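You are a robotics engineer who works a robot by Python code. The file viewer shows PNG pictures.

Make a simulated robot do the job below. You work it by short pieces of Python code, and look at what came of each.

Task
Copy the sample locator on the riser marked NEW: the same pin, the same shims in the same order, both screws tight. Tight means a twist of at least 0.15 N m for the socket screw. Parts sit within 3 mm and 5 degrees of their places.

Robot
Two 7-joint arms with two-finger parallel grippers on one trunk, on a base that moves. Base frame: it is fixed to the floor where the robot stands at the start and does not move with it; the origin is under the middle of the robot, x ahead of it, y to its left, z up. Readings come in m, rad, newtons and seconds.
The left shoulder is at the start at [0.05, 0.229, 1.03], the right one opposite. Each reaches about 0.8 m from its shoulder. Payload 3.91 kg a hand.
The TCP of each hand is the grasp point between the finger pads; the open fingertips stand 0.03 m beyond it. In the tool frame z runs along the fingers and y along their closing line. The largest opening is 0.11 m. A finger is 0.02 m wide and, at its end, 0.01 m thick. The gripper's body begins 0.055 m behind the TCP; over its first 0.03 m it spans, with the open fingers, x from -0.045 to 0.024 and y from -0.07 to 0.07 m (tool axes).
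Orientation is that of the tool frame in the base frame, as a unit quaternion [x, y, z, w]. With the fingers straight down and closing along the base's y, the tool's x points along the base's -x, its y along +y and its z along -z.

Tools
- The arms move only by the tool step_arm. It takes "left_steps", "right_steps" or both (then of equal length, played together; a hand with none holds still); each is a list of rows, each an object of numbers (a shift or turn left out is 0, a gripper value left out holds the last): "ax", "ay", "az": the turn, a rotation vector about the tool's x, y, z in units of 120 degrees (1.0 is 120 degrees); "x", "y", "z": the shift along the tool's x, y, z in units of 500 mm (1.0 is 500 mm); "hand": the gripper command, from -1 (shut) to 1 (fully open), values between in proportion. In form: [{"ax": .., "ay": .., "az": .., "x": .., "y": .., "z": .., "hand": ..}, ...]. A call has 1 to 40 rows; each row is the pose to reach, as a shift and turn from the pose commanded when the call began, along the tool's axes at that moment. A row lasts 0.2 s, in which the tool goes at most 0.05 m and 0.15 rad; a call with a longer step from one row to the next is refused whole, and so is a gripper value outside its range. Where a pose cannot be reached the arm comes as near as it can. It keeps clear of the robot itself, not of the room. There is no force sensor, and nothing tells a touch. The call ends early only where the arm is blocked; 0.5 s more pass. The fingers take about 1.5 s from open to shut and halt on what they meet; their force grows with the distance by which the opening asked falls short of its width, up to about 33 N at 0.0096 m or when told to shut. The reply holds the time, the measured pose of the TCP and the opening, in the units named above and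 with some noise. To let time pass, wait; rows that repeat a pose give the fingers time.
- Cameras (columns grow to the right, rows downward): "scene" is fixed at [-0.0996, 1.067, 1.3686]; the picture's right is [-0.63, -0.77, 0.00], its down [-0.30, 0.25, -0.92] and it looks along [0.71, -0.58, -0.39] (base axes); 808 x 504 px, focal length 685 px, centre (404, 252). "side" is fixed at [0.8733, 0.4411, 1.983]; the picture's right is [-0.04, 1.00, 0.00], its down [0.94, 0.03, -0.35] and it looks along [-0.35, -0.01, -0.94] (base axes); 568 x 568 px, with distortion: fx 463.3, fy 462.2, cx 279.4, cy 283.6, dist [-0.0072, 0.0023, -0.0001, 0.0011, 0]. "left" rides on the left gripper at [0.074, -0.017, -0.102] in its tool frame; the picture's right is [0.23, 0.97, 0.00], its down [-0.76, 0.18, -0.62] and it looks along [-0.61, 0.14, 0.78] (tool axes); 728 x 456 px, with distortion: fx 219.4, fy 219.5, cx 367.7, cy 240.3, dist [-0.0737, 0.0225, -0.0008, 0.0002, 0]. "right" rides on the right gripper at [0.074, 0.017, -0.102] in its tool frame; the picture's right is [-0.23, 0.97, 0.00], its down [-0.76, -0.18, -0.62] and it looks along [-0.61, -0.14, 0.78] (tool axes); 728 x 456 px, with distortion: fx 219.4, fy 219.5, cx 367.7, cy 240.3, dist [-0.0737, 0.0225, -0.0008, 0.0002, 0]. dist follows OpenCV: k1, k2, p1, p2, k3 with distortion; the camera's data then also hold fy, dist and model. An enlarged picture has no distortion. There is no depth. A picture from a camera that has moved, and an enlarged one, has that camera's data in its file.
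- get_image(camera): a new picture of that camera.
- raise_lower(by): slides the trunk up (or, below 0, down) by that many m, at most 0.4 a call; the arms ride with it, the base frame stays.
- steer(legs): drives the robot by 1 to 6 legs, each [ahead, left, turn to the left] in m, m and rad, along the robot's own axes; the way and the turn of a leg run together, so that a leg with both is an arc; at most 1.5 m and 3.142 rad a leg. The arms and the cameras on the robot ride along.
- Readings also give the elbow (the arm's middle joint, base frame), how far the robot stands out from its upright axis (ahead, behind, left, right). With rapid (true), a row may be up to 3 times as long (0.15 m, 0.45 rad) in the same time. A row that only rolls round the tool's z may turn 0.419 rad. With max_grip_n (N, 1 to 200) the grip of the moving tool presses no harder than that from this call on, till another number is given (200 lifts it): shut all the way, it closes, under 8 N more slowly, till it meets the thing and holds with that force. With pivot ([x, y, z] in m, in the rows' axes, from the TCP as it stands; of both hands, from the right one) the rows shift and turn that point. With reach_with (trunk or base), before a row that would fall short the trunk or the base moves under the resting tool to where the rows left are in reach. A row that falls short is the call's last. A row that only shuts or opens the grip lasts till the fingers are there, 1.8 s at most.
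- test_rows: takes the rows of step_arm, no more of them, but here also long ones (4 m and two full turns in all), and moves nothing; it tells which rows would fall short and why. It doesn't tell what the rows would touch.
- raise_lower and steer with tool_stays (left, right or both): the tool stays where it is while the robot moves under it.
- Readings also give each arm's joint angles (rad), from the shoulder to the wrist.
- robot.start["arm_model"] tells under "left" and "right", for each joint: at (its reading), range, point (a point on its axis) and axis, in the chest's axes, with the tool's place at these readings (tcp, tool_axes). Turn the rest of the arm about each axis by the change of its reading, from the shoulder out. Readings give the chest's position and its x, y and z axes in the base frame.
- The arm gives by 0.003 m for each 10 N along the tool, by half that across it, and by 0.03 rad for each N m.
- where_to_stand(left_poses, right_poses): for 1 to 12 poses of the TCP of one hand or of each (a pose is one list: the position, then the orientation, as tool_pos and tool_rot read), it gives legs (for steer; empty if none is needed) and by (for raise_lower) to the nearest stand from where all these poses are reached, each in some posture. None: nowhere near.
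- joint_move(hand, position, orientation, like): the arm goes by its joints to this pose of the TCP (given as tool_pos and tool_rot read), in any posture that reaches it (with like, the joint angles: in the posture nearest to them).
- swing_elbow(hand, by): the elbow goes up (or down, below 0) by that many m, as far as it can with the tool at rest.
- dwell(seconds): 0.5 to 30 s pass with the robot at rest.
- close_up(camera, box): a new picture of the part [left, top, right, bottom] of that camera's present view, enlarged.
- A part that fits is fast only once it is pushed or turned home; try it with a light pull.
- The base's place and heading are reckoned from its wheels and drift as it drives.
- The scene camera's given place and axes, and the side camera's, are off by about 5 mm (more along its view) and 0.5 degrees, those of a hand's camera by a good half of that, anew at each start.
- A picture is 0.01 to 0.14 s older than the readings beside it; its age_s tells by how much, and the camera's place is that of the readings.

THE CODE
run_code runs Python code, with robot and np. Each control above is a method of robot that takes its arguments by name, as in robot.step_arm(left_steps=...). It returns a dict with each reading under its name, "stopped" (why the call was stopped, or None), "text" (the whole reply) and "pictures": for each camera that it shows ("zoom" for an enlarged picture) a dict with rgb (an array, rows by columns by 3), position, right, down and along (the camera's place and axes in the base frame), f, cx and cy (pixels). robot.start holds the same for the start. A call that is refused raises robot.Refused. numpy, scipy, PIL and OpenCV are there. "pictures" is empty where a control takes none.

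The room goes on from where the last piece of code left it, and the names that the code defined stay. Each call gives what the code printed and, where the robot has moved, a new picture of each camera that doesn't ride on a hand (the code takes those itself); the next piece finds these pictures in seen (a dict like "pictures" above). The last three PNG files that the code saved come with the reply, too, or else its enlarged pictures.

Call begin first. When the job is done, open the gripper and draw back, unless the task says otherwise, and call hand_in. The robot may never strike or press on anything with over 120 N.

Request:
begin()

```text
The code runs in /workdir/runs/start0.
clock: 0.0
left_tool_pos: [0.26, 0.3255, 1.214]
left_tool_rot: [0.0, 1.0, 0.0, 0.0]
left_grip_width: 0.11
left_joint angles: [0.213, 2.391, 0.483, 1.667, -0.576, 2.011, -2.679]
left_elbow: [0.0173, 0.4335, 1.2624]
right_tool_pos: [0.4166, 0.0043, 1.2145]
right_tool_rot: [-0.001, 1.0, 0.001, 0.0]
right_grip_width: 0.1098
right_joint angles: [2.438, -0.009, -1.731, 0.841, -0.782, 2.011, -2.18]
right_elbow: [0.2539, -0.2104, 1.2638]
trunk travel left (down, up): [-0.25, 0.253]
robot x, y, heading: [-0.0005, -0.0022, 0.002]
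stands out: [0.464, 0.295, 0.507, 0.295]
chest position: [-0.0004, 0.0004, 1.0308]
chest axes: [[1.0, 0.0, 0.0], [0.0, 1.0, 0.0], [0.0, 0.0, 1.0]]
at 0 s; pictures: scene, side
```

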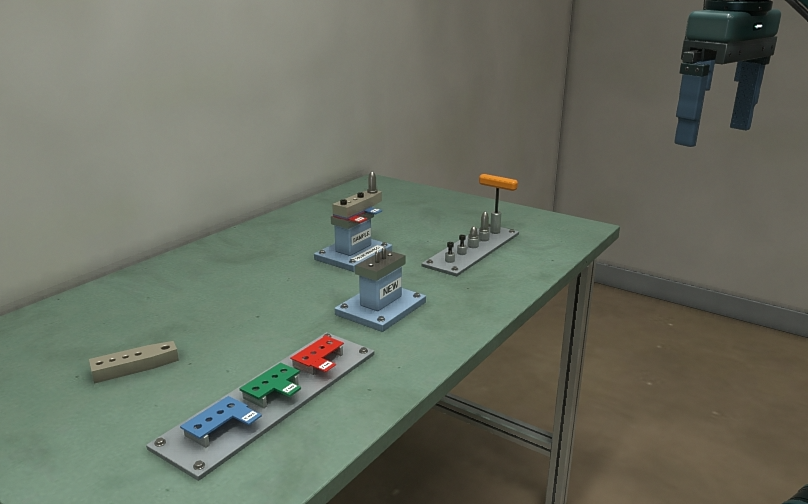

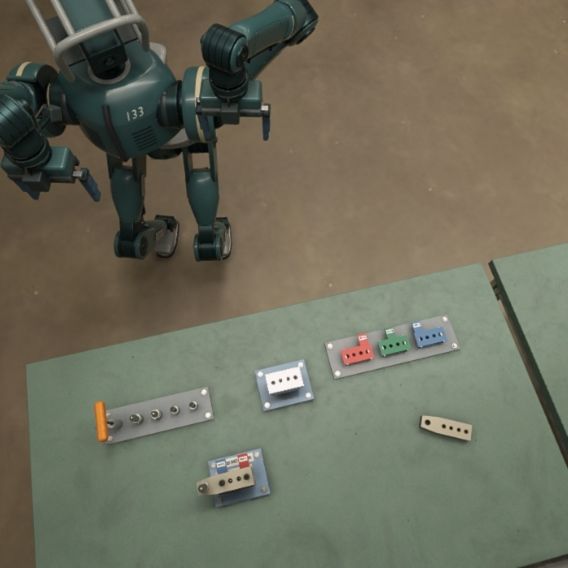

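```python
print(robot.start.keys())
print(robot.start['arm_model'])
from PIL import Image
def save(p,name):
    Image.fromarray(p['rgb']).save(name)
r=robot.close_up(camera='scene',box=[300,160,420,280]); save(r['pictures']['zoom'],'a.png')
print({k:v for k,v in r['pictures']['zoom'].items() if k!='rgb'}, r['pictures']['zoom']['rgb'].shape)
r=robot.close_up(camera='scene',box=[410,160,540,290]); save(r['pictures']['zoom'],'b.png')
r=robot.close_up(camera='scene',box=[320,230,440,340]); save(r['pictures']['zoom'],'c.png')
```

```text
dict_keys(['stopped', 'text', 'clock', 'left_tool_pos', 'left_tool_rot', 'left_grip_width', 'left_joint angles', 'left_elbow', 'right_tool_pos', 'right_tool_rot', 'right_grip_width', 'right_joint angles', 'right_elbow', 'trunk travel left (down, up)', 'robot x, y, heading', 'stands out', 'chest position', 'chest axes', 'pictures', 'arm_model'])
{'left': {'at': [0.21223, 2.39075, 0.48276, 1.66644, -0.57596, 2.00992, -2.67908], 'range': [[-1.15192, 2.96706], [-0.40143, 2.56563], [-2.56563, 2.56563], [0.03491, 2.51327], [-2.86234, 2.86234], [-2.00713, 2.00713], [-3.00197, 3.00197]], 'point': [[0.05, 0.1646, 0.0], [0.05, 0.229, 0.0], [0.0357, 0.2925, 0.0665], [0.0182, 0.4337, 0.2315], [0.0945, 0.408, 0.2875], [0.2597, 0.3258, 0.3744], [0.2598, 0.3257, 0.3194]], 'axis': [[0.0, -1.0, 0.0], [0.9775, 0.0, 0.2107], [0.1541, -0.6823, -0.7147], [0.5811, 0.6475, -0.4929], [-0.8101, 0.403, -0.4258], [0.4454, 0.8953, -0.0001], [-0.0006, 0.0004, 1.0]], 'slides': [False, False, False, False, False, False, False], 'tcp': [0.2598, 0.3257, 0.1844], 'tool_axes': [[-1.0, -0.0008, -0.0006], [-0.0008, 1.0, -0.0004], [0.0006, -0.0004, -1.0]]}, 'right': {'at': [2.43875, -0.00803, -1.73084, 0.84125, -0.78173, 2.00992, -2.17939], 'range': [[-1.15192, 2.96706], [-0.40143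, 2.56563], [-2.56563, 2.56563], [0.03491, 2.51327], [-2.86234, 2.86234], [-2.00713, 2.00713], [-3.00197, 3.00197]], 'point': [[0.05, -0.1646, 0.0], [0.05, -0.229, 0.0], [0.1101, -0.2282, 0.071], [0.2527, -0.2068, 0.2343], [0.3105, -0.1486, 0.2882], [0.4161, 0.0026, 0.3753], [0.4162, 0.0027, 0.3203]], 'axis': [[0.0, -1.0, 0.0], [0.763, 0.0, -0.6464], [0.6464, 0.0081, 0.763], [-0.7541, 0.1594, 0.6372], [0.5177, 0.7413, 0.4272], [-0.8199, 0.5724, 0.0003], [0.0011, 0.002, -1.0]], 'slides': [False, False, False, False, False, False, False], 'tcp': [0.4163, 0.003, 0.1853], 'tool_axes': [[-1.0, 0.0009, -0.0011], [0.0009, 1.0, 0.002], [0.0011, 0.002, -1.0]]}}
{'position': array([-0.0996,  1.067 ,  1.3686]), 'right': array([-0.6334, -0.7738,  0.    ]), 'down': array([-0.301 ,  0.2464, -0.9212]), 'along': array([ 0.7128, -0.5835, -0.389 ]), 'f': 2875.5, 'cx': 588.8, 'cy': 386.4, 'age_s': 0.116} (504, 808, 3)
at 0 s; pictures: a.png, b.png, c.png
```

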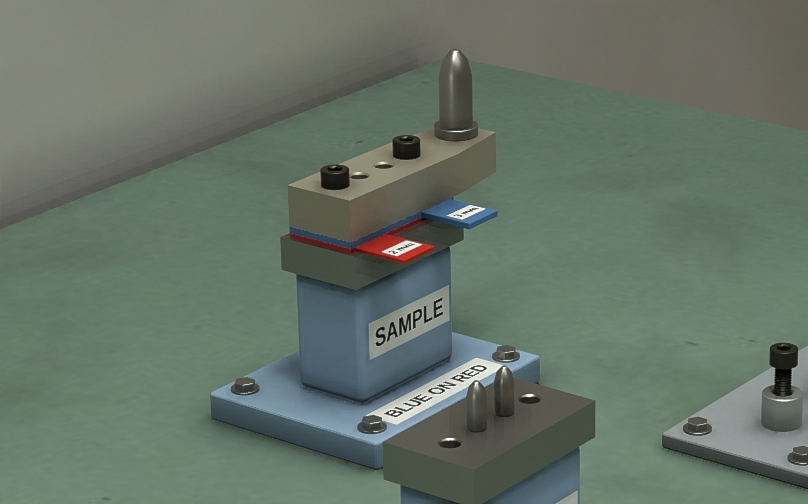

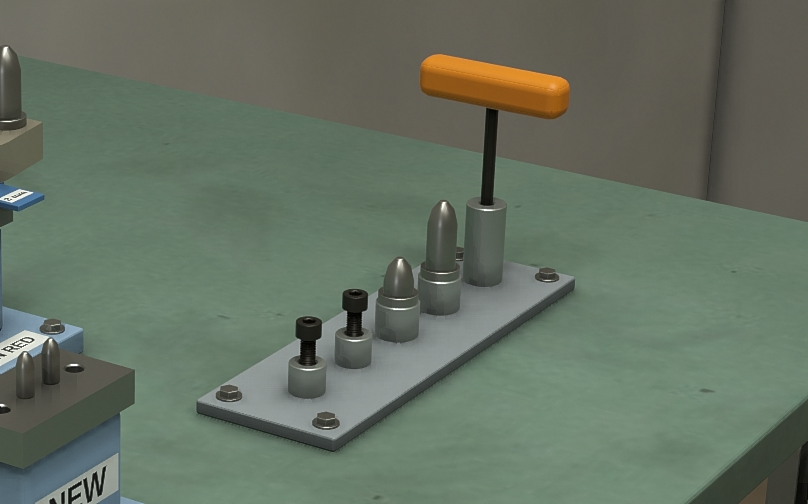

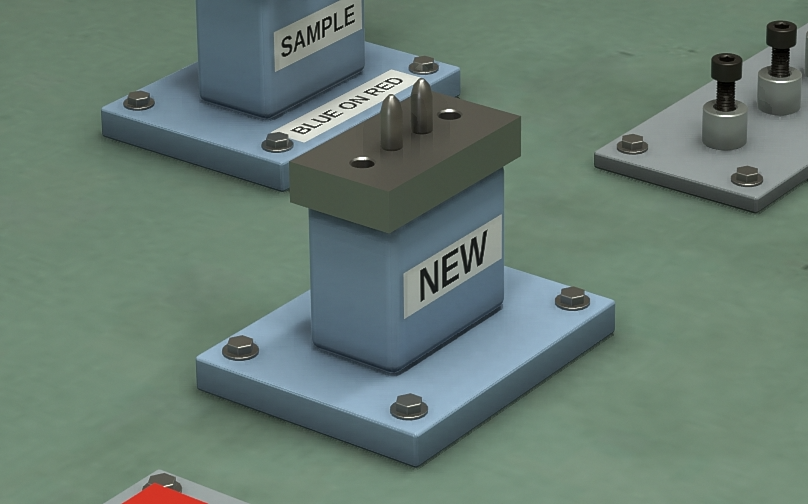

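```python
r=robot.close_up(camera='scene',box=[140,320,390,490]); save(r['pictures']['zoom'],'a.png')
r=robot.close_up(camera='side',box=[180,340,340,520]); save(r['pictures']['zoom'],'b.png')
print({k:v for k,v in r['pictures']['zoom'].items() if k!='rgb'}, r['pictures']['zoom']['rgb'].shape)
r=robot.close_up(camera='side',box=[320,300,490,460]); save(r['pictures']['zoom'],'c.png')
print({k:(v if k!='rgb' else 0) for k,v in robot.start['pictures']['side'].items()})
```

```text
{'position': array([0.8733, 0.4411, 1.983 ]), 'right': array([-0.0359,  0.9994,  0.    ]), 'down': array([ 0.9374,  0.0337, -0.3465]), 'along': array([-0.3463, -0.0125, -0.9381]), 'f': 1453.9, 'cx': 345.6, 'cy': -177.6, 'age_s': 0.084} (568, 568, 3)
{'position': array([0.8733, 0.4411, 1.983 ]), 'right': array([-0.0359,  0.9994,  0.    ]), 'down': array([ 0.9374,  0.0337, -0.3465]), 'along': array([-0.3463, -0.0125, -0.9381]), 'f': 463.3, 'cx': 279.4, 'cy': 283.6, 'fy': 462.2, 'dist': array([-0.0072,  0.0023, -0.0001,  0.0011,  0.    ]), 'model': 'radial', 'age_s': 0.084, 'rgb': 0}
at 0 s; pictures: a.png, b.png, c.png
```

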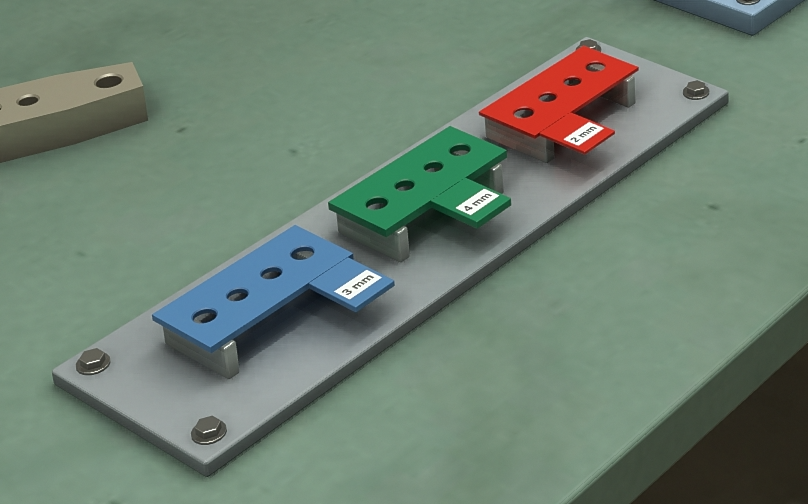

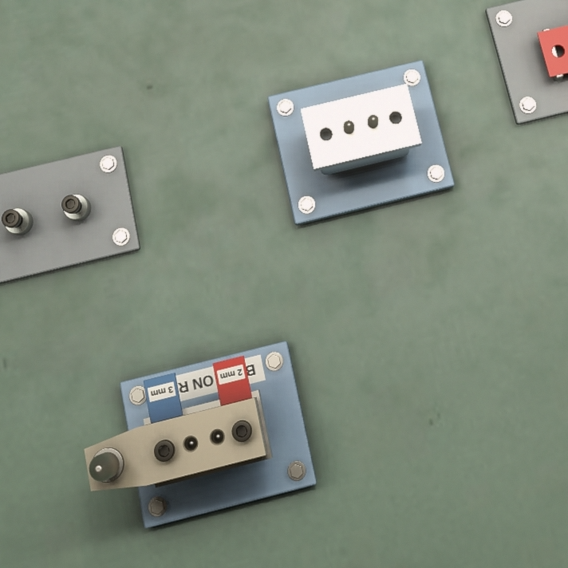

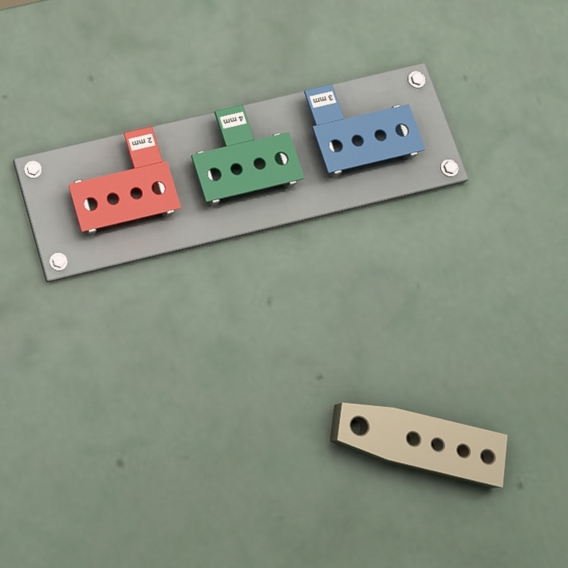

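```python
import cv2
from scipy.spatial.transform import Rotation as Rot
np.set_printoptions(precision=4,suppress=True,linewidth=150)
def ray(p,u,v):
    fx=p['f'];fy=p.get('fy',fx)
    if 'dist' in p and p['dist'] is not None:
        K=np.array([[fx,0,p['cx']],[0,fy,p['cy']],[0,0,1.]])
        x,y=cv2.undistortPointsIter(np.array([[[u,v]]],float),K,np.array(p['dist'],float),None,None,(3,100,1e-10))[0,0]
    else:
        x=(u-p['cx'])/fx;y=(v-p['cy'])/fy
    d=np.array(p['right'])*x+np.array(p['down'])*y+np.array(p['along'])
    return np.array(p['position'],float),d/np.linalg.norm(d)
def proj(p,X):
    X=np.atleast_2d(X)-np.array(p['position'])
    c=np.stack([X@np.array(p['right']),X@np.array(p['down']),X@np.array(p['along'])],1)
    fx=p['f'];fy=p.get('fy',fx)
    K=np.array([[fx,0,p['cx']],[0,fy,p['cy']],[0,0,1.]])
    d=np.array(p['dist'],float) if p.get('dist') is not None else np.zeros(5)
    return cv2.projectPoints(c,np.zeros(3),np.zeros(3),K,d)[0][:,0,:]
def tri(rays):
    A=np.zeros((3,3));b=np.zeros(3)
    for o,d in rays:
        M=np.eye(3)-np.outer(d,d);A+=M;b+=M@o
    X=np.linalg.solve(A,b)
    return X,[float(np.linalg.norm(np.cross(X-o,d))) for o,d in rays]
def onz(p,u,v,z):
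    o,d=ray(p,u,v);return o+d*(z-o[2])/d[2]
def zoom(cam,box,name=None):
    p=robot.close_up(camera=cam,box=box)['pictures']['zoom']
    if name: save(p,name)
    return p
sc_a=zoom('scene',[300,160,420,280]);sc_b=zoom('scene',[410,160,540,290]);sc_c=zoom('scene',[320,230,440,340]);sc_d=zoom('scene',[140,320,390,490])
sd_b=zoom('side',[180,340,340,520]);sd_c=zoom('side',[320,300,490,460])
for n,(p,a),(q,b) in [
 ('new hole +y',(sc_c,(362,162)),(sd_b,(395,117))),
 ('new hole -y',(sc_c,(449,114)),(sd_b,(326,133))),
 ('new dowel +y tip',(sc_c,(391,95)),(sd_b,(374,120))),
 ('new bolt near+y',(sc_c,(409,402)),(sd_b,(412,77))),
 ('new bolt near-y',(sc_c,(572,295)),(sd_b,(285,106))),
 ('new bolt far+y',(sc_c,(240,343)),(sd_b,(436,173))),
 ('sample pin tip',(sc_a,(456,49)),(sd_b,(99,468))),
 ('sample screw +y',(sc_a,(335,170)),(sd_b,(242,432))),
 ('sample screw -y',(sc_a,(406,140)),(sd_b,(164,452))),
 ('screw1',(sc_b,(309,321)),(sd_b,(71,204))),
 ('screw2',(sc_b,(355,293)),(sd_b,(11,219))),
 ('red h1',(sc_d,(596,67)),(sd_c,(91,204))),
 ('red h4',(sc_d,(523,113)),(sd_c,(158,187))),
 ('blue h1',(sc_d,(302,253)),(sd_c,(336,145))),
 ('blue h4',(sc_d,(204,316)),(sd_c,(402,129))),
 ('block pinhole',(sc_d,(109,80)),(sd_c,(359,425))),
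 ('block h1',(sc_d,(28,100)),(sd_c,(413,438))),
 ('tray corner',(sc_d,(208,464)),(sd_c,(425,65))),
 ]:
    print(n,*tri([ray(p,*a),ray(q,*b)]))
zoom('side',[85,375,225,465],'a.png');zoom('scene',[70,310,200,400],'b.png');zoom('scene',[325,180,395,240],'c.png')
```

```text
new hole +y [0.7085 0.4722 0.9224] [0.0015870610873248857, 0.0015870610873250153]
new hole -y [0.7218 0.4228 0.9229] [0.0016812498415994623, 0.0016812498415995536]
new dowel +y tip [0.7137 0.4561 0.9417] [0.000781744439139697, 0.0007817444391397765]
new bolt near+y [0.6655 0.4863 0.8502] [0.0010901170631880978, 0.001090117063188192]
new bolt near-y [0.692  0.3889 0.8508] [0.0017639745283527467, 0.001763974528352745]
new bolt far+y [0.7383 0.5063 0.8505] [0.0014338736349919052, 0.0014338736349918323]
sample pin tip [0.9434 0.291  0.9915] [0.0018635871614213503, 0.0018635871614213868]
sample screw +y [0.921  0.3766 0.956 ] [0.001722157270436606, 0.0017221572704368253]
sample screw -y [0.9349 0.3269 0.9565] [0.0019363150736961435, 0.0019363150736960827]
screw1 [0.774  0.2361 0.8801] [0.001466590719670062, 0.0014665907196699406]
screw2 [0.7863 0.1932 0.8804] [0.0014922758313795832, 0.001492275831379614]
red h1 [0.6421 0.5994 0.8575] [0.0005317288470128881, 0.0005317288470129104]
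red h4 [0.628  0.6493 0.8574] [0.0011154459995108387, 0.0011154459995105675]
blue h1 [0.5914 0.7816 0.858 ] [0.0003790771999340955, 0.00037907719993400627]
blue h4 [0.5773 0.8316 0.8578] [0.00026198176049434263, 0.00026198176049446384]
block pinhole [0.7908 0.7864 0.852 ] [0.0012213924198768815, 0.0012213924198766636]
block h1 [0.7981 0.8237 0.8515] [0.001232397596815112, 0.0012323975968152646]
tray corner [0.5198 0.8595 0.8368] [0.001189087922506403, 0.0011890879225061272]
at 0 s; pictures: a.png, b.png, c.png
```

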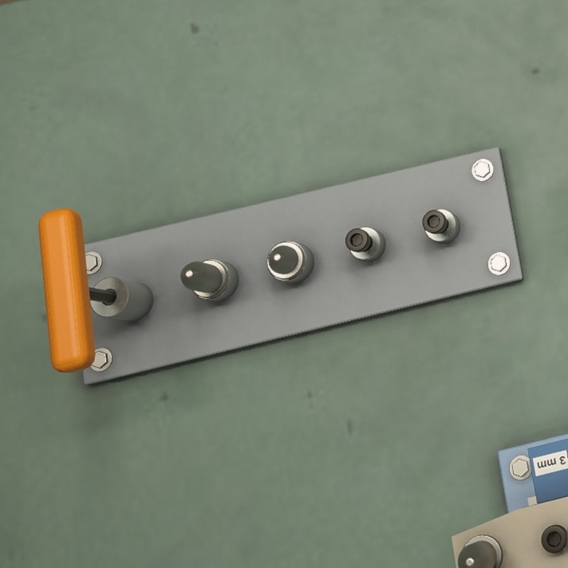

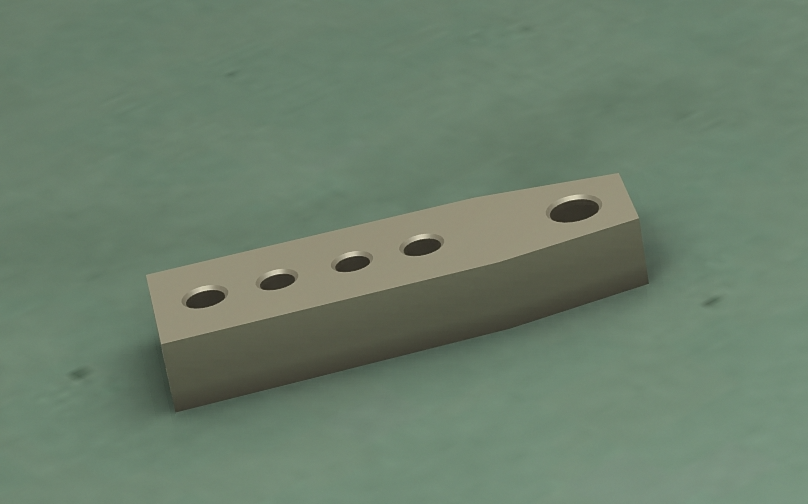

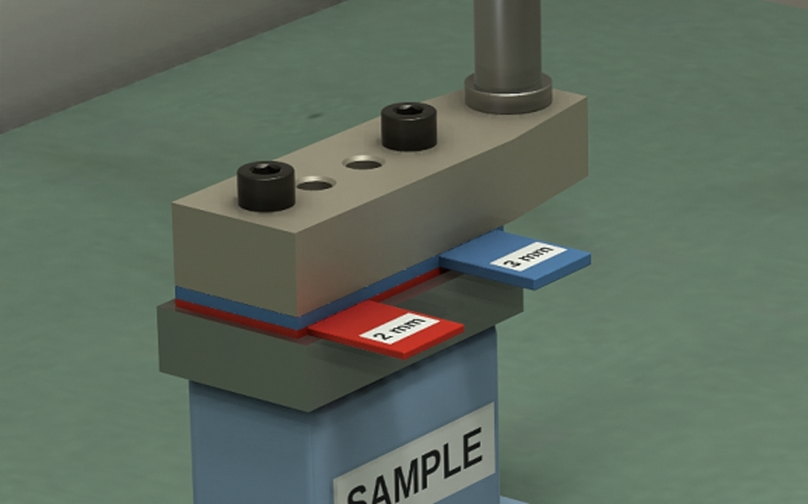

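```python
sd=robot.start['pictures']['side']
for uv in [(27,364),(485,264),(36,567),(567,548)]: print(onz(sd,*uv,0.831))
O=np.array([0.715,0.4475,0]);th=np.radians(15.2);U=np.array([np.cos(th),np.sin(th),0]);V=np.array([-np.sin(th),np.cos(th),0])
for uv in [(27,364),(485,264)]:
    X=onz(sd,*uv,0.831)-O;print(X@U,X@V)
r=robot.get_image(camera='left');save(r['pictures']['left'],'a.png');print({k:v for k,v in r['pictures']['left'].items() if k!='rgb'})
print(r['text'])
r=robot.get_image(camera='right');save(r['pictures']['right'],'b.png')
```

```text
[ 0.6852 -0.1972  0.831 ]
[0.3718 0.9769 0.831 ]
[ 1.1238 -0.0792  0.831 ]
[1.0447 1.0776 0.831 ]
-0.19775122185523739 -0.6143196151560426
-0.19236565680208415 0.6009026125377618
{'position': array([0.186 , 0.3081, 1.3173]), 'right': array([-0.2286,  0.9736, -0.0011]), 'down': array([0.7615, 0.1795, 0.6228]), 'along': array([ 0.6064,  0.1416, -0.7824]), 'f': 219.4, 'cx': 367.7, 'cy': 240.3, 'fy': 219.5, 'dist': array([-0.0737,  0.0225, -0.0008,  0.0002,  0.    ]), 'model': 'radial', 'age_s': 0.049}
taken
at 0 s; pictures: a.png, b.png
```

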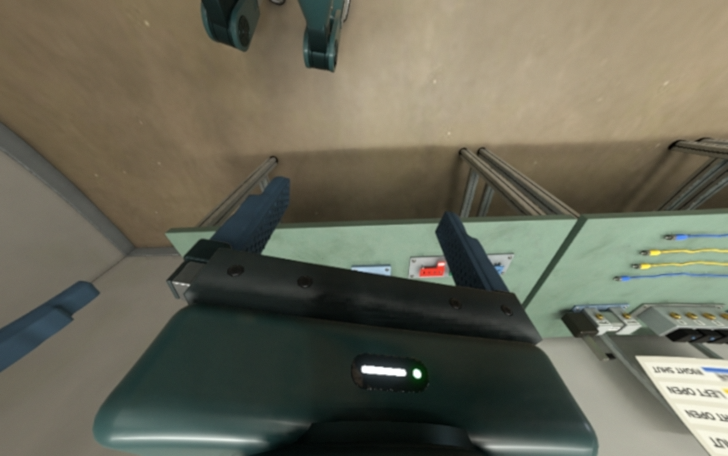

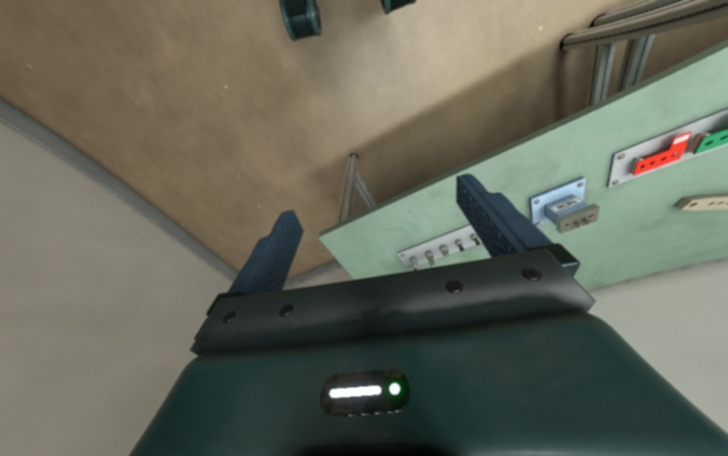

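```python
goal=O-0.50*U+0.08*V
print(goal)
r=robot.steer(legs=[[0,0,float(th)],[float(goal@U),float(goal@V),0]])
print(r['text'])
```

```text
[0.2115 0.3936 0.    ]
clock: 4.4
left_tool_pos: [0.3755, 0.7728, 1.2135]
left_tool_rot: [-0.137, 0.991, 0.0, -0.001]
left_grip_width: 0.11
left_joint angles: [0.213, 2.391, 0.483, 1.667, -0.576, 2.011, -2.679]
left_elbow: [0.114, 0.8116, 1.2605]
right_tool_pos: [0.6121, 0.5033, 1.2147]
right_tool_rot: [-0.135, 0.991, 0.001, 0.001]
right_grip_width: 0.1098
right_joint angles: [2.438, -0.009, -1.731, 0.841, -0.782, 2.011, -2.18]
right_elbow: [0.5113, 0.2583, 1.2635]
trunk travel left (down, up): [-0.25, 0.253]
robot x, y, heading: [0.2139, 0.3862, 0.274]
stands out: [0.463, 0.295, 0.507, 0.295]
chest position: [0.2132, 0.3876, 1.0308]
chest axes: [[0.9629, 0.27, 0.0001], [-0.27, 0.9629, 0.0], [-0.0001, -0.0001, 1.0]]
at 4 s; pictures: scene, side
```

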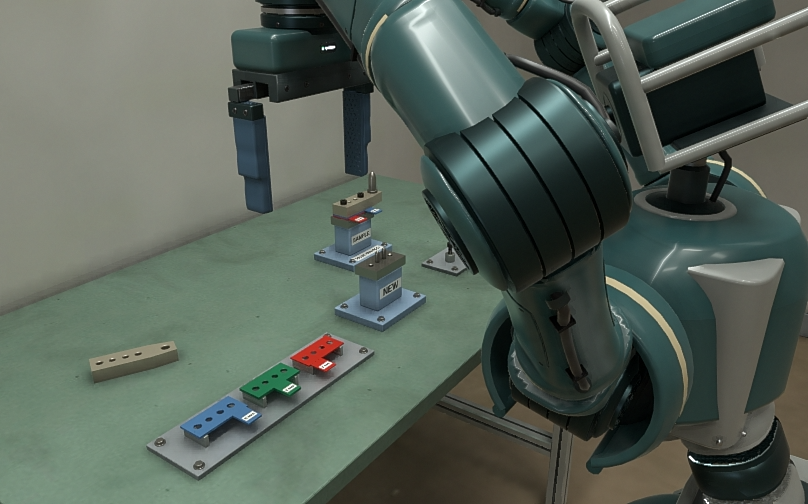

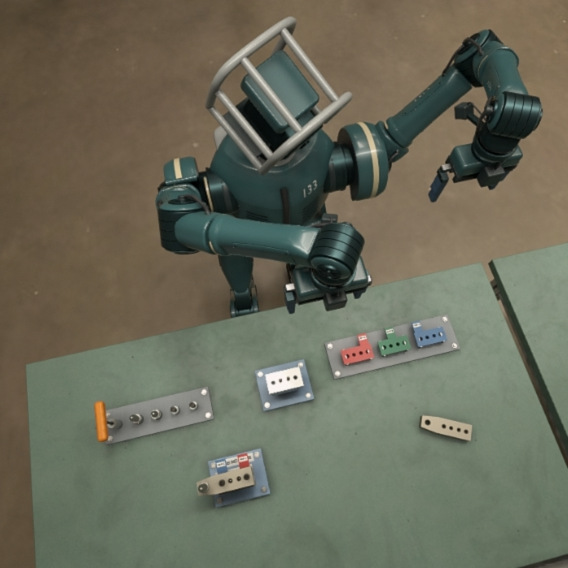

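```python
from scipy.optimize import least_squares
AM=robot.start['arm_model']
S={'r':r}
def upd(r):
    if 'left_tool_pos' in r: S['r']=r
    return r
def pose(h):
    r=S['r'];return np.array(r[h+'_tool_pos'],float),Rot.from_quat(r[h+'_tool_rot']).as_matrix()
def chest():
    r=S['r'];return np.array(r['chest position']),np.array(r['chest axes']).T
def fk(h,q,ch=None):
    m=AM[h];R=np.eye(3);t=np.zeros(3);pts=[]
    for i in range(7):
        p=np.array(m['point'][i]);a=np.array(m['axis'][i]);a=a/np.linalg.norm(a)
        pts.append(R@p+t)
        Ri=Rot.from_rotvec(a*(q[i]-m['at'][i])).as_matrix()
        t=R@(p-Ri@p)+t;R=R@Ri
    P=R@np.array(m['tcp'])+t;RR=R@np.array(m['tool_axes']).T
    c,C=ch or chest()
    return C@P+c,C@RR,[C@x+c for x in pts]
for h in ['left','right']:
    P,R,pts=fk(h,r[h+'_joint angles']);print(P,pose(h)[0],pts[3],r[h+'_elbow'])
def ik(h,P,R,q0,ch=None,w=0.002):
    rg=np.array(AM[h]['range']);q0=np.clip(q0,rg[:,0]+.02,rg[:,1]-.02)
    def f(q):
        p,rr,_=fk(h,q,ch)
        return np.r_[p-P,0.3*Rot.from_matrix(R.T@rr).as_rotvec(),w*(q-q0)]
    s=least_squares(f,q0,bounds=(rg[:,0],rg[:,1]));return s.x,np.linalg.norm(s.fun[:6])
def down(yaw,pitch=0):
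    # yaw: world heading of tool -x (0 = camera on the -x side)
    R0=np.array([[-1,0,0],[0,1,0],[0,0,-1.]])
    return Rot.from_euler('z',yaw).as_matrix()@Rot.from_euler('y',-pitch).as_matrix()@R0
def T(u,v,z): return O+u*U+v*V+np.array([0,0,z])
def q4(R): return [float(x) for x in Rot.from_matrix(R).as_quat()]
poses=[T(0,0,.95),T(-.033,.19,.885),T(-.033,.38,.885),T(.184,.357,.87)]
print(robot.where_to_stand(left_poses=[list(map(float,p))+q4(down(th)) for p in poses])['text'])
poses=[T(0,0,1.05),T(0,-.22,.9),T(0,-.36,.9),T(0,-.41,.98)]
print(robot.where_to_stand(right_poses=[list(map(float,p))+q4(down(th)) for p in poses])['text'])
c,C=chest()
for du in [0,0.05,0.08]:
  for h,P in [('left',T(0,0,.95)),('left',T(-.033,.38,.885)),('left',T(.184,.357,.87)),('right',T(0,0,1.05)),('right',T(0,-.36,.9))]:
    ch=(c+du*U+[0,0,0.05],C)
    q,e=ik(h,P,down(th),[1.5,0.9,-1,1,0,1.2,0] if h=='right' else [1.5,0.9,1,1,0,1.2,0],ch)
    print(du,h,q,round(e,4),fk(h,q,ch)[2][3])
```

```text
[0.375  0.7712 1.2153] [0.3755 0.7728 1.2135] [0.1134 0.81   1.2623] [0.114, 0.8116, 1.2605]
[0.6132 0.503  1.2157] [0.6121 0.5033 1.2147] [0.5124 0.257  1.265 ] [0.5113, 0.2583, 1.2635]
legs: [[0.15, 0.0, 0.0]]
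by: 0.0
legs: [[0.075, 0.0, 0.0]]
by: 0.0
0 left [ 1.8301 -0.4014  2.5656  0.397   0.8873  1.6285  3.002 ] 0.181 [0.5032 0.5913 1.1389]
0 left [ 2.1934 -0.4014  2.4673  1.7315  0.9886  0.9622  2.2582] 0.0001 [0.4649 0.5821 1.2374]
0 left [1.5674 0.0181 2.0494 0.1336 1.0989 1.4655 2.9964] 0.0229 [0.4913 0.7276 1.0706]
0 right [ 1.9183  0.3588 -1.5816  1.3568 -1.2735  1.7464 -2.1108] 0.0 [0.6167 0.1693 1.1818]
0 right [ 1.6089  1.1228 -1.5958  1.397  -1.5562  1.5829 -2.8592] 0.0001 [ 0.5428 -0.039   1.0861]
0.05 left [ 1.8303 -0.4014  2.5656  0.3938  0.8882  1.6995  3.002 ] 0.2104 [0.5514 0.6044 1.139 ]
0.05 left [ 2.3088 -0.4014  2.5413  1.9447  0.9998  0.8552  2.1532] 0.0001 [0.4948 0.5889 1.2636]
0.05 left [ 1.6653 -0.224   1.9774  0.6786  1.209   1.4066  2.7279] 0.0001 [0.5559 0.6681 1.1019]
0.05 right [ 1.8923  0.4383 -1.493   1.5898 -1.2701  1.7741 -1.9396] 0.0 [0.6657 0.1583 1.1736]
0.05 right [ 1.4987  1.2801 -1.4528  1.6281 -1.5886  1.6209 -2.787 ] 0.0 [ 0.5538 -0.0577  1.0753]
0.08 left [ 1.8297 -0.4014  2.5656  0.3916  0.8887  1.7402  3.002 ] 0.2302 [0.5804 0.6123 1.1388]
0.08 left [ 2.3653 -0.4014  2.5656  2.0629  1.0264  0.8043  2.0769] 0.0006 [0.5136 0.5935 1.2757]
0.08 left [ 1.7038 -0.356   1.95    0.9666  1.2745  1.3736  2.5762] 0.0 [0.5856 0.635  1.1129]
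0.08 right [ 1.8739  0.4721 -1.44    1.713  -1.2583  1.7913 -1.8397] 0.0 [0.6949 0.1561 1.1684]
0.08 right [ 1.4219  1.3704 -1.3703  1.7512 -1.5901  1.6298 -2.7561] 0.0 [ 0.5589 -0.0654  1.0727]
at 4 s; pictures: scene, side
```

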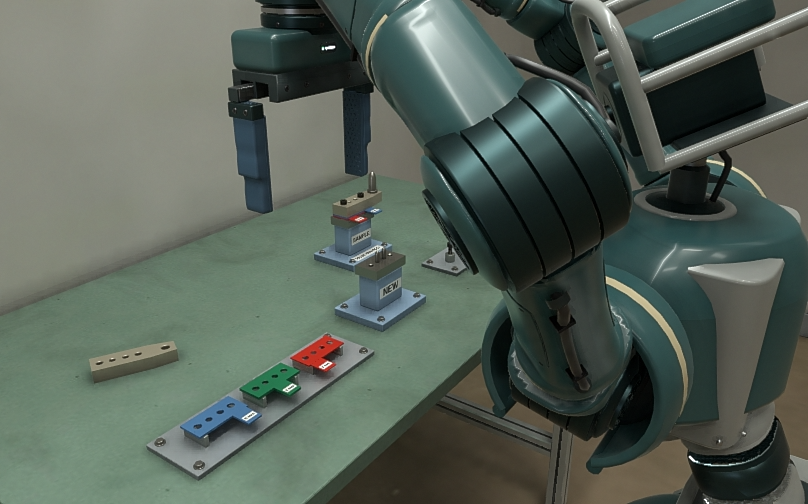

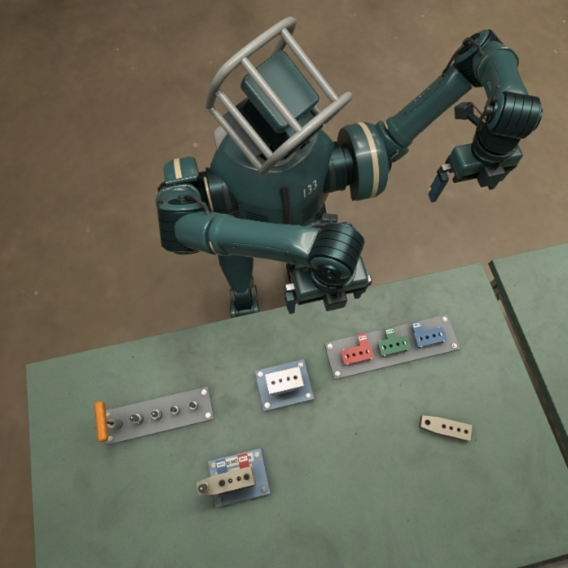

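```python
for du in [0.07]:
 for dz in [0,0.08]:
  for h,P in [('left',T(0,0,.97)),('left',T(-.033,.19,.885)),('left',T(-.033,.38,.885)),('left',T(.184,.357,.87)),('right',T(0,0,1.05)),('right',T(0,0,.97)),('right',T(0,-.22,.9)),('right',T(0,-.41,.98))]:
    ch=(c+du*U+[0,0,dz],C)
    q,e=ik(h,P,down(th),[1.7,0.6,-1.5,1.4,-1.3,1.6,-2.1],ch)
    print(du,dz,h,q,round(e,4),fk(h,q,ch)[2][3])
```

```text
0.07 0 left [ 1.8624  0.0006 -1.5234  1.332  -1.2969  1.6833 -1.7957] 0.0 [0.558 0.701 1.121]
0.07 0 left [ 1.7054  0.6456 -1.5807  1.975  -1.4438  1.5939 -1.8193] 0.0 [0.4688 0.8736 1.0656]
0.07 0 left [ 1.6853  1.1905 -1.558   2.0137 -1.4809  1.6603 -2.3221] 0.0 [0.3192 0.9458 1.0464]
0.07 0 left [ 1.6536  0.5176 -1.6459  0.8789 -1.4936  1.5906 -2.7903] 0.0 [0.4984 0.8461 1.0525]
0.07 0 right [ 1.9841  0.4297 -1.4479  1.574  -1.1799  1.8516 -1.9097] 0.0 [0.6756 0.1634 1.1495]
0.07 0 right [ 1.8514  0.4789 -1.511   1.7193 -1.2938  1.7177 -1.8651] 0.0 [0.6872 0.1521 1.1107]
0.07 0 right [ 1.7114  1.1042 -1.5523  1.8966 -1.4642  1.6868 -2.3342] 0.0 [ 0.613  -0.0169  1.0532]
0.07 0 right [ 1.8546  1.2987 -1.4812  1.483  -1.5238  1.9388 -2.9369] 0.0 [ 0.5642 -0.0569  1.0612]
0.07 0.08 left [ 1.7227  0.0179 -1.5993  1.4127 -1.4166  1.5695 -1.7571] 0.0 [0.5664 0.7089 1.1573]
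0.07 0.08 left [ 1.5555  0.643  -1.6718  1.9787 -1.6258  1.4746 -1.8108] 0.0 [0.4715 0.8738 1.1049]
0.07 0.08 left [ 1.552   1.1913 -1.669   2.0174 -1.6271  1.4697 -2.3203] 0.0 [0.3197 0.9461 1.1064]
0.07 0.08 left [ 1.5238  0.5098 -1.6743  0.8652 -1.5198  1.4481 -2.7952] 0.0 [0.5004 0.8445 1.0957]
0.07 0.08 right [ 1.8514  0.4789 -1.511   1.7193 -1.2938  1.7177 -1.8651] 0.0 [0.6872 0.1521 1.1907]
0.07 0.08 right [ 1.7135  0.5013 -1.5874  1.7958 -1.4371  1.5936 -1.8385] 0.0 [0.6945 0.1476 1.1505]
0.07 0.08 right [ 1.5809  1.113  -1.6505  1.9134 -1.5903  1.5029 -2.3325] 0.0 [ 0.6125 -0.0185  1.1108]
0.07 0.08 right [ 1.7091  1.3653 -1.5496  1.5692 -1.5426  1.7275 -2.927 ] 0.0 [ 0.5505 -0.0672  1.1226]
at 4 s; pictures: none, as the robot has not moved
```

```python
r=upd(robot.steer(legs=[[0.07,0,0]]));print(r['stopped'],r['robot x, y, heading'])
r=upd(robot.raise_lower(by=0.05))
CMD={}
def jm(h,P,R,like=None):
    kw={} if like is None else {'like':[float(x) for x in like]}
    r=upd(robot.joint_move(hand=h,position=[float(x) for x in P],orientation=q4(R),**kw))
    CMD[h]=(np.array(P,float),R.copy());return r
P=T(-0.03,-0.25,1.13);q,e=ik('right',P,down(th),[1.7,1.0,-1.5,1.8,-1.3,1.6,-2.1]);print(q,e)
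r=jm('right',P,down(th),q);print(r['stopped'],r['right_tool_pos'],P,r['right_joint angles'])
P=T(-0.05,0.25,1.10);q,e=ik('left',P,down(th),[1.7,0.8,-1.5,1.8,-1.3,1.6,-2.1]);print(q,e)
r=jm('left',P,down(th),q);print(r['text'],P)
for i in range(5):
    r=upd(robot.dwell(seconds=0.5));print(r['left_tool_pos'],r['left_tool_rot'],r['right_tool_pos'],r['right_tool_rot'],r['robot x, y, heading'],r['chest position'])
```

```text
None [0.2793, 0.4051, 0.277]
[ 2.2651  1.0598 -1.6891  1.69   -1.1553  2.0071 -2.4294] 3.198285585396551e-05
None [0.7526, 0.1994, 1.1315] [0.7516 0.1984 1.13  ] [2.292, 1.056, -1.73, 1.689, -1.145, 1.991, -2.435]
[ 2.0002  0.7572 -1.4101  1.8609 -1.1199  1.9001 -1.9448] 7.765346208711616e-06
clock: 13.7
left_tool_pos: [0.6025, 0.6761, 1.1]
left_tool_rot: [-0.132, 0.991, 0.001, 0.0]
left_grip_width: 0.11
left_joint angles: [2.135, 0.759, -1.573, 1.855, -1.063, 1.819, -1.993]
left_elbow: [0.4048, 0.888, 1.2092]
right_tool_pos: [0.7526, 0.1998, 1.1313]
right_tool_rot: [-0.131, 0.991, 0.0, -0.002]
right_grip_width: 0.1098
right_joint angles: [2.279, 1.054, -1.712, 1.688, -1.148, 1.998, -2.431]
right_elbow: [0.5864, -0.0183, 1.1904]
trunk travel left (down, up): [-0.3, 0.203]
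robot x, y, heading: [0.2797, 0.4052, 0.277]
stands out: [0.447, 0.295, 0.488, 0.553]
chest position: [0.2786, 0.4077, 1.0796]
chest axes: [[0.9626, 0.2709, 0.0], [-0.2709, 0.9626, -0.0002], [-0.0001, 0.0002, 1.0]] [0.6012 0.6756 1.1   ]
[0.6024, 0.6758, 1.0999] [-0.132, 0.991, 0.001, 0.0] [0.7526, 0.1996, 1.1313] [-0.131, 0.991, 0.0, -0.002] [0.2797, 0.4052, 0.277] [0.2786, 0.4076, 1.0796]
[0.6024, 0.6758, 1.0998] [-0.132, 0.991, 0.001, 0.0] [0.7526, 0.1997, 1.1313] [-0.131, 0.991, 0.0, -0.002] [0.2797, 0.4052, 0.277] [0.2786, 0.4076, 1.0796]
[0.6024, 0.6759, 1.0999] [-0.132, 0.991, 0.001, 0.0] [0.7526, 0.1996, 1.1313] [-0.131, 0.991, 0.0, -0.002] [0.2797, 0.4052, 0.277] [0.2786, 0.4076, 1.0796]
[0.6024, 0.6758, 1.0999] [-0.132, 0.991, 0.001, 0.0] [0.7526, 0.1996, 1.1313] [-0.131, 0.991, 0.0, -0.002] [0.2797, 0.4052, 0.277] [0.2786, 0.4076, 1.0796]
[0.6024, 0.6758, 1.0999] [-0.132, 0.991, 0.001, 0.0] [0.7526, 0.1996, 1.1313] [-0.131, 0.991, 0.0, -0.002] [0.2797, 0.4052, 0.277] [0.2786, 0.4076, 1.0796]
at 16 s; pictures: scene, side
```

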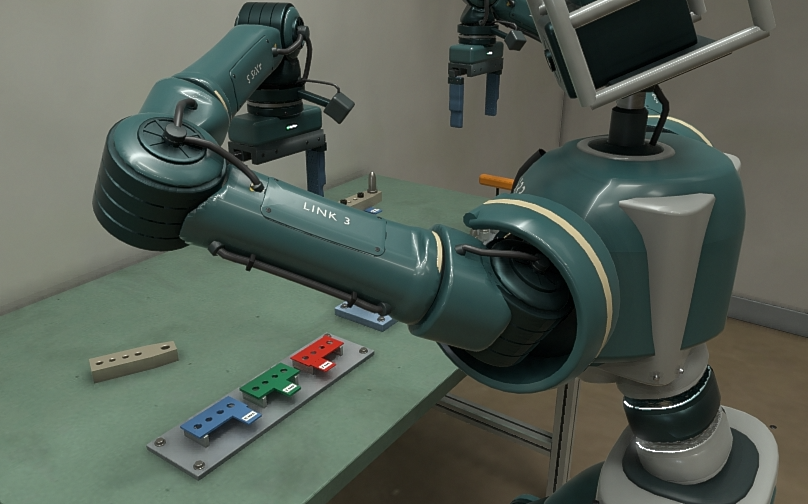

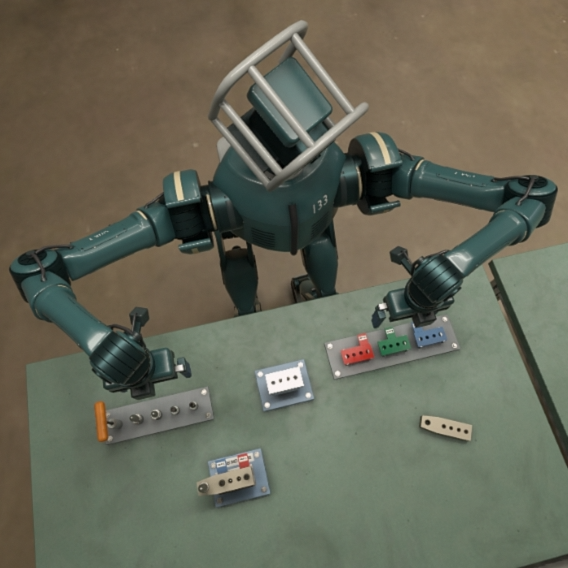

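```python
GR={'left':1.0,'right':1.0}
def rows_to(h,wps,step=0.03,astep=0.12,hand=None):
    P0,R0=CMD[h];rows=[];ps=[];Pa,Ra=P0,R0
    for Pb,Rb in wps:
        Pb=np.array(Pb,float);rv=Rot.from_matrix(Ra.T@Rb).as_rotvec()
        n=max(1,int(np.ceil(max(np.linalg.norm(Pb-Pa)/step,np.linalg.norm(rv)/astep)-1e-9)))
        for i in range(1,n+1):
            ps.append((Pa+(Pb-Pa)*i/n,Ra@Rot.from_rotvec(rv*i/n).as_matrix()))
        Pa,Ra=Pb,Rb
    return ps
def mkrows(base,ps,hand=None):
    P0,R0=base;rows=[]
    for P,R in ps:
        d=R0.T@(P-P0)/0.5;a=Rot.from_matrix(R0.T@R).as_rotvec()/np.radians(120)
        row=dict(x=float(d[0]),y=float(d[1]),z=float(d[2]),ax=float(a[0]),ay=float(a[1]),az=float(a[2]))
        if hand is not None: row['hand']=float(hand)
        rows.append(row)
    return rows
def play(h,ps,hand=None,chunk=40,**kw):
    i=0
    while i<len(ps):
        n=min(chunk,len(ps)-i)
        while n>1 and np.linalg.norm(Rot.from_matrix(CMD[h][1].T@ps[i+n-1][1]).as_rotvec())>2.05: n-=1
        m=n
        for j in range(n):
            if np.linalg.norm(Rot.from_matrix(CMD[h][1].T@ps[i+j][1]).as_rotvec())>2.05: m=max(1,j);break
        n=m
        r=upd(getattr(robot,'step_arm')(**{h+'_steps':mkrows(CMD[h],ps[i:i+n],hand)},**kw))
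        if r['stopped']:
            print('STOPPED',r['stopped']);CMD[h]=pose(h);return r
        CMD[h]=ps[i+n-1];i+=n
    return r
def go(h,P,R=None,step=0.03,astep=0.12,hand=None,**kw):
    if R is None:R=CMD[h][1]
    return play(h,rows_to(h,[(P,R)],step,astep),hand,**kw)
def err(h):
    P,R=pose(h);return (P-CMD[h][0])*1000,np.degrees(Rot.from_matrix(R@CMD[h][1].T).as_rotvec())
def grip(h,w=None,val=None,**kw):
    if val is None: val=w/0.11*2-1
    r=upd(robot.step_arm(**{h+'_steps':[{'hand':float(val)}]},**kw));return r[h+'_grip_width']
def img(cam,name=None):
    p=robot.get_image(camera=cam)['pictures'][cam]
    if name: save(p,name)
    return p
r=go('left',T(0,0,1.02),down(th));print(r['text']);print(err('left'));print(r['pictures'].keys())
p=img('left','a.png')
```

```text
clock: 18.5
left_tool_pos: [0.7145, 0.4468, 1.0206]
left_tool_rot: [-0.132, 0.991, 0.002, -0.001]
left_grip_width: 0.11
left_joint angles: [1.965, -0.012, -1.66, 1.318, -1.168, 1.587, -1.836]
left_elbow: [0.5455, 0.6955, 1.198]
right_tool_pos: [0.7525, 0.1998, 1.1314]
right_tool_rot: [-0.132, 0.991, 0.0, -0.002]
right_grip_width: 0.1098
right_joint angles: [2.278, 1.056, -1.712, 1.689, -1.148, 1.997, -2.431]
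right_elbow: [0.5853, -0.015, 1.191]
left joints allow a turn about the tool's z of: [1.222, -5.411]
trunk travel left (down, up): [-0.3, 0.203]
robot x, y, heading: [0.2797, 0.4052, 0.277]
stands out: [0.475, 0.295, 0.295, 0.553]
chest position: [0.2782, 0.4073, 1.0816]
chest axes: [[0.9626, 0.2709, 0.0001], [-0.2709, 0.9626, -0.0002], [-0.0001, 0.0002, 1.0]]
(array([-0.5, -0.7,  0.6]), array([ 0.2121,  0.1439, -0.0259]))
dict_keys([])
at 18 s; pictures: scene, side, a.png
```

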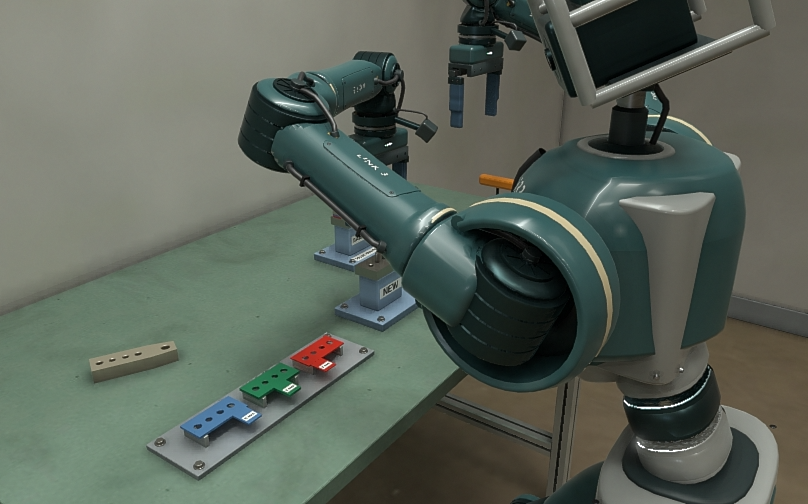

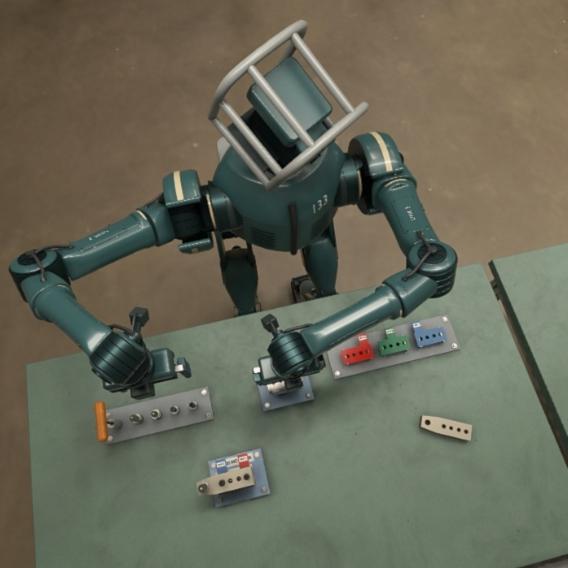

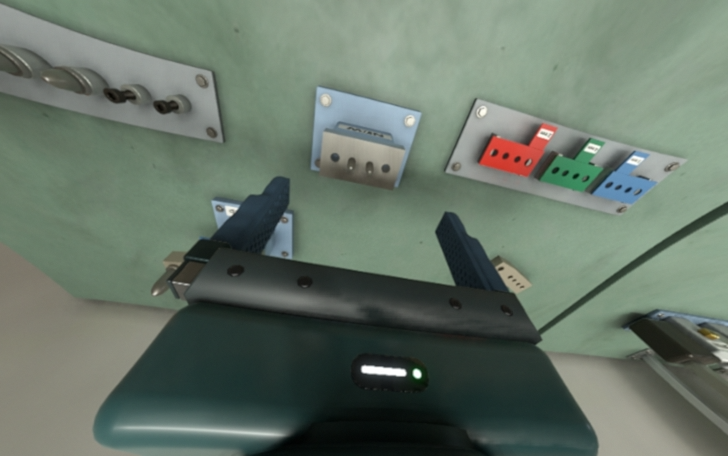

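```python
def zoomat(cam,X,w=121,name=None,p=None):
    p=p or img(cam)
    u,v=proj(p,X)[0];H,W=p['rgb'].shape[:2];h=w*H/W
    u=np.clip(u,w/2,W-w/2);v=np.clip(v,h/2,H-h/2)
    z=zoom(cam,[int(round(u-w/2)),int(round(v-h/2)),int(round(u+w/2)),int(round(v+h/2))],name)
    return z
z=zoomat('left',T(0,0,.9226),121,'a.png');print({k:v for k,v in z.items() if k!='rgb'})
z2=zoomat('left',T(-.033,.19,.8575),121,'b.png');print({k:v for k,v in z2.items() if k!='rgb'})
print(proj(z,[[0.7085,0.4722,0.9224],[0.7218,0.4228,0.9229]]))
```

```text
{'position': array([0.6494, 0.4085, 1.1238]), 'right': array([-0.4742,  0.8804,  0.0019]), 'down': array([0.6885, 0.3695, 0.624 ]), 'along': array([ 0.5487,  0.2973, -0.7814]), 'f': 1272.1, 'cx': 347.2, 'cy': 640.8, 'age_s': 0.023}
{'position': array([0.6494, 0.4085, 1.1238]), 'right': array([-0.4742,  0.8804,  0.0019]), 'down': array([0.6885, 0.3695, 0.624 ]), 'along': array([ 0.5487,  0.2973, -0.7814]), 'f': 1203.6, 'cx': -536.8, 'cy': 682.0, 'age_s': 0.023}
[[515.8479 266.3364]
 [207.1525 196.2349]]
at 18 s; pictures: a.png, b.png
```

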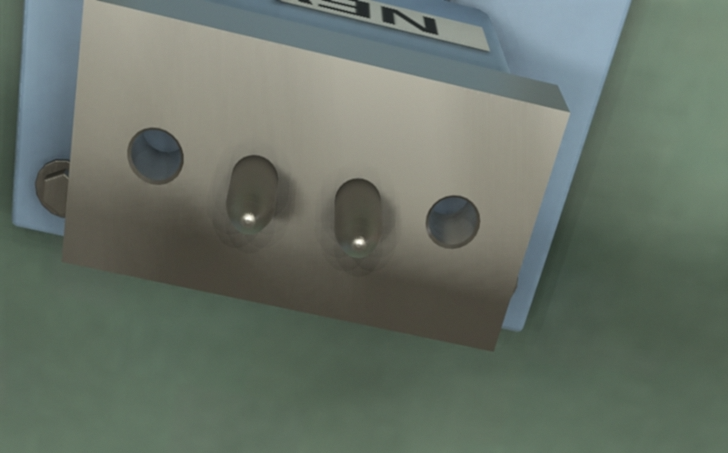

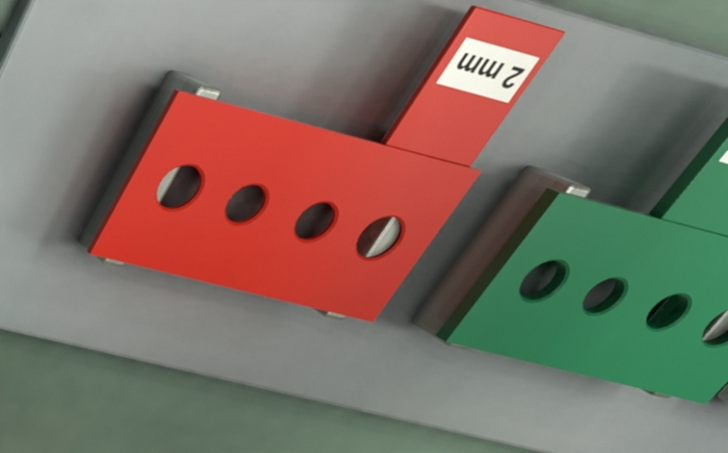

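```python
zc=onz(z,305,189,0.9226);print(zc)
NC=zc.copy()
views=[]
def snap(h,X,w=150):
    r=upd(robot.dwell(seconds=0.5))
    p=img(h);zz=zoomat(h,X,w,p=p)
    return dict(h=h,full=p,z=zz,pose=pose(h),q=r[h+'_joint angles'])
specs=[(0,0,0,0,0.99),(-40,0,0,0,1.0),(45,0,0,0,1.0),(90,0,0,0,0.99),(135,0,0,0,1.0),(180,0,0,0,0.99),(90,0,0.0,0.03,1.04),(0,20,0,0,1.0),(0,-15,0,0,1.0)]
for yaw,pit,du,dv,zz in specs:
    P=NC*[1,1,0]+du*U+dv*V+[0,0,zz]
    r=go('left',P,down(th+np.radians(yaw),np.radians(pit)))
    v=snap('left',NC);views.append(v);print(yaw,pit,err('left'),r['left_joint angles'])
def sheet(ims,name,cols=3,scale=0.66):
    ims=[cv2.resize(i,None,fx=scale,fy=scale,interpolation=cv2.INTER_AREA) if scale!=1 else i for i in ims]
    H=max(i.shape[0] for i in ims);W=max(i.shape[1] for i in ims)
    out=np.zeros((H*((len(ims)+cols-1)//cols),W*cols,3),np.uint8)
    for k,i in enumerate(ims): out[(k//cols)*H:(k//cols)*H+i.shape[0],(k%cols)*W:(k%cols)*W+i.shape[1]]=i
    Image.fromarray(out).save(name)
sheet([v['z']['rgb'] for v in views],'a.png')
```

```text
[0.7136 0.436  0.9226]
0 0 (array([-0.7666, -0.052 , -1.3   ]), array([ 0.1136,  0.0152, -0.0259])) [1.92, -0.035, -1.686, 1.342, -1.204, 1.532, -1.801]
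-40 0 (array([ 1.2334,  1.048 , -1.1   ]), array([-0.0246, -0.112 , -0.1581])) [1.878, -0.028, -1.606, 1.333, -1.264, 1.599, -2.492]
45 0 (array([ 0.3334, -1.052 ,  0.7   ]), array([ 0.1408,  0.2141, -0.1985])) [1.991, -0.047, -1.751, 1.321, -1.11, 1.497, -1.054]
90 0 (array([0.2334, 0.248 , 1.1   ]), array([-0.1125,  0.2303, -0.2463])) [2.051, -0.063, -1.859, 1.333, -1.018, 1.407, -0.3]
135 0 (array([ 1.4334,  1.248 , -0.6   ]), array([-0.1108,  0.0295,  0.0036])) [2.155, -0.091, -1.957, 1.326, -0.885, 1.354, 0.429]
180 0 (array([ 0.9334,  0.848 , -0.1   ]), array([ 0.0985,  0.1288, -0.1395])) [2.231, -0.143, -2.091, 1.33, -0.742, 1.257, 1.143]
90 0 (array([ 1.0991, -0.0025,  0.4   ]), array([ 0.1125, -0.2304,  0.0054])) [2.129, 0.033, -1.805, 1.372, -0.984, 1.497, -0.332]
0 20 (array([ 0.9334, -0.152 , -0.1   ]), array([-0.0226,  0.2356, -0.0191])) [2.07, -0.014, -1.772, 1.592, -1.424, 1.361, -1.578]
0 -15 (array([ 0.3334, -0.152 , -0.9   ]), array([-0.0786, -0.058 , -0.0064])) [1.859, -0.094, -1.655, 1.094, -1.021, 1.702, -1.95]
at 41 s; pictures: scene, side, a.png
```

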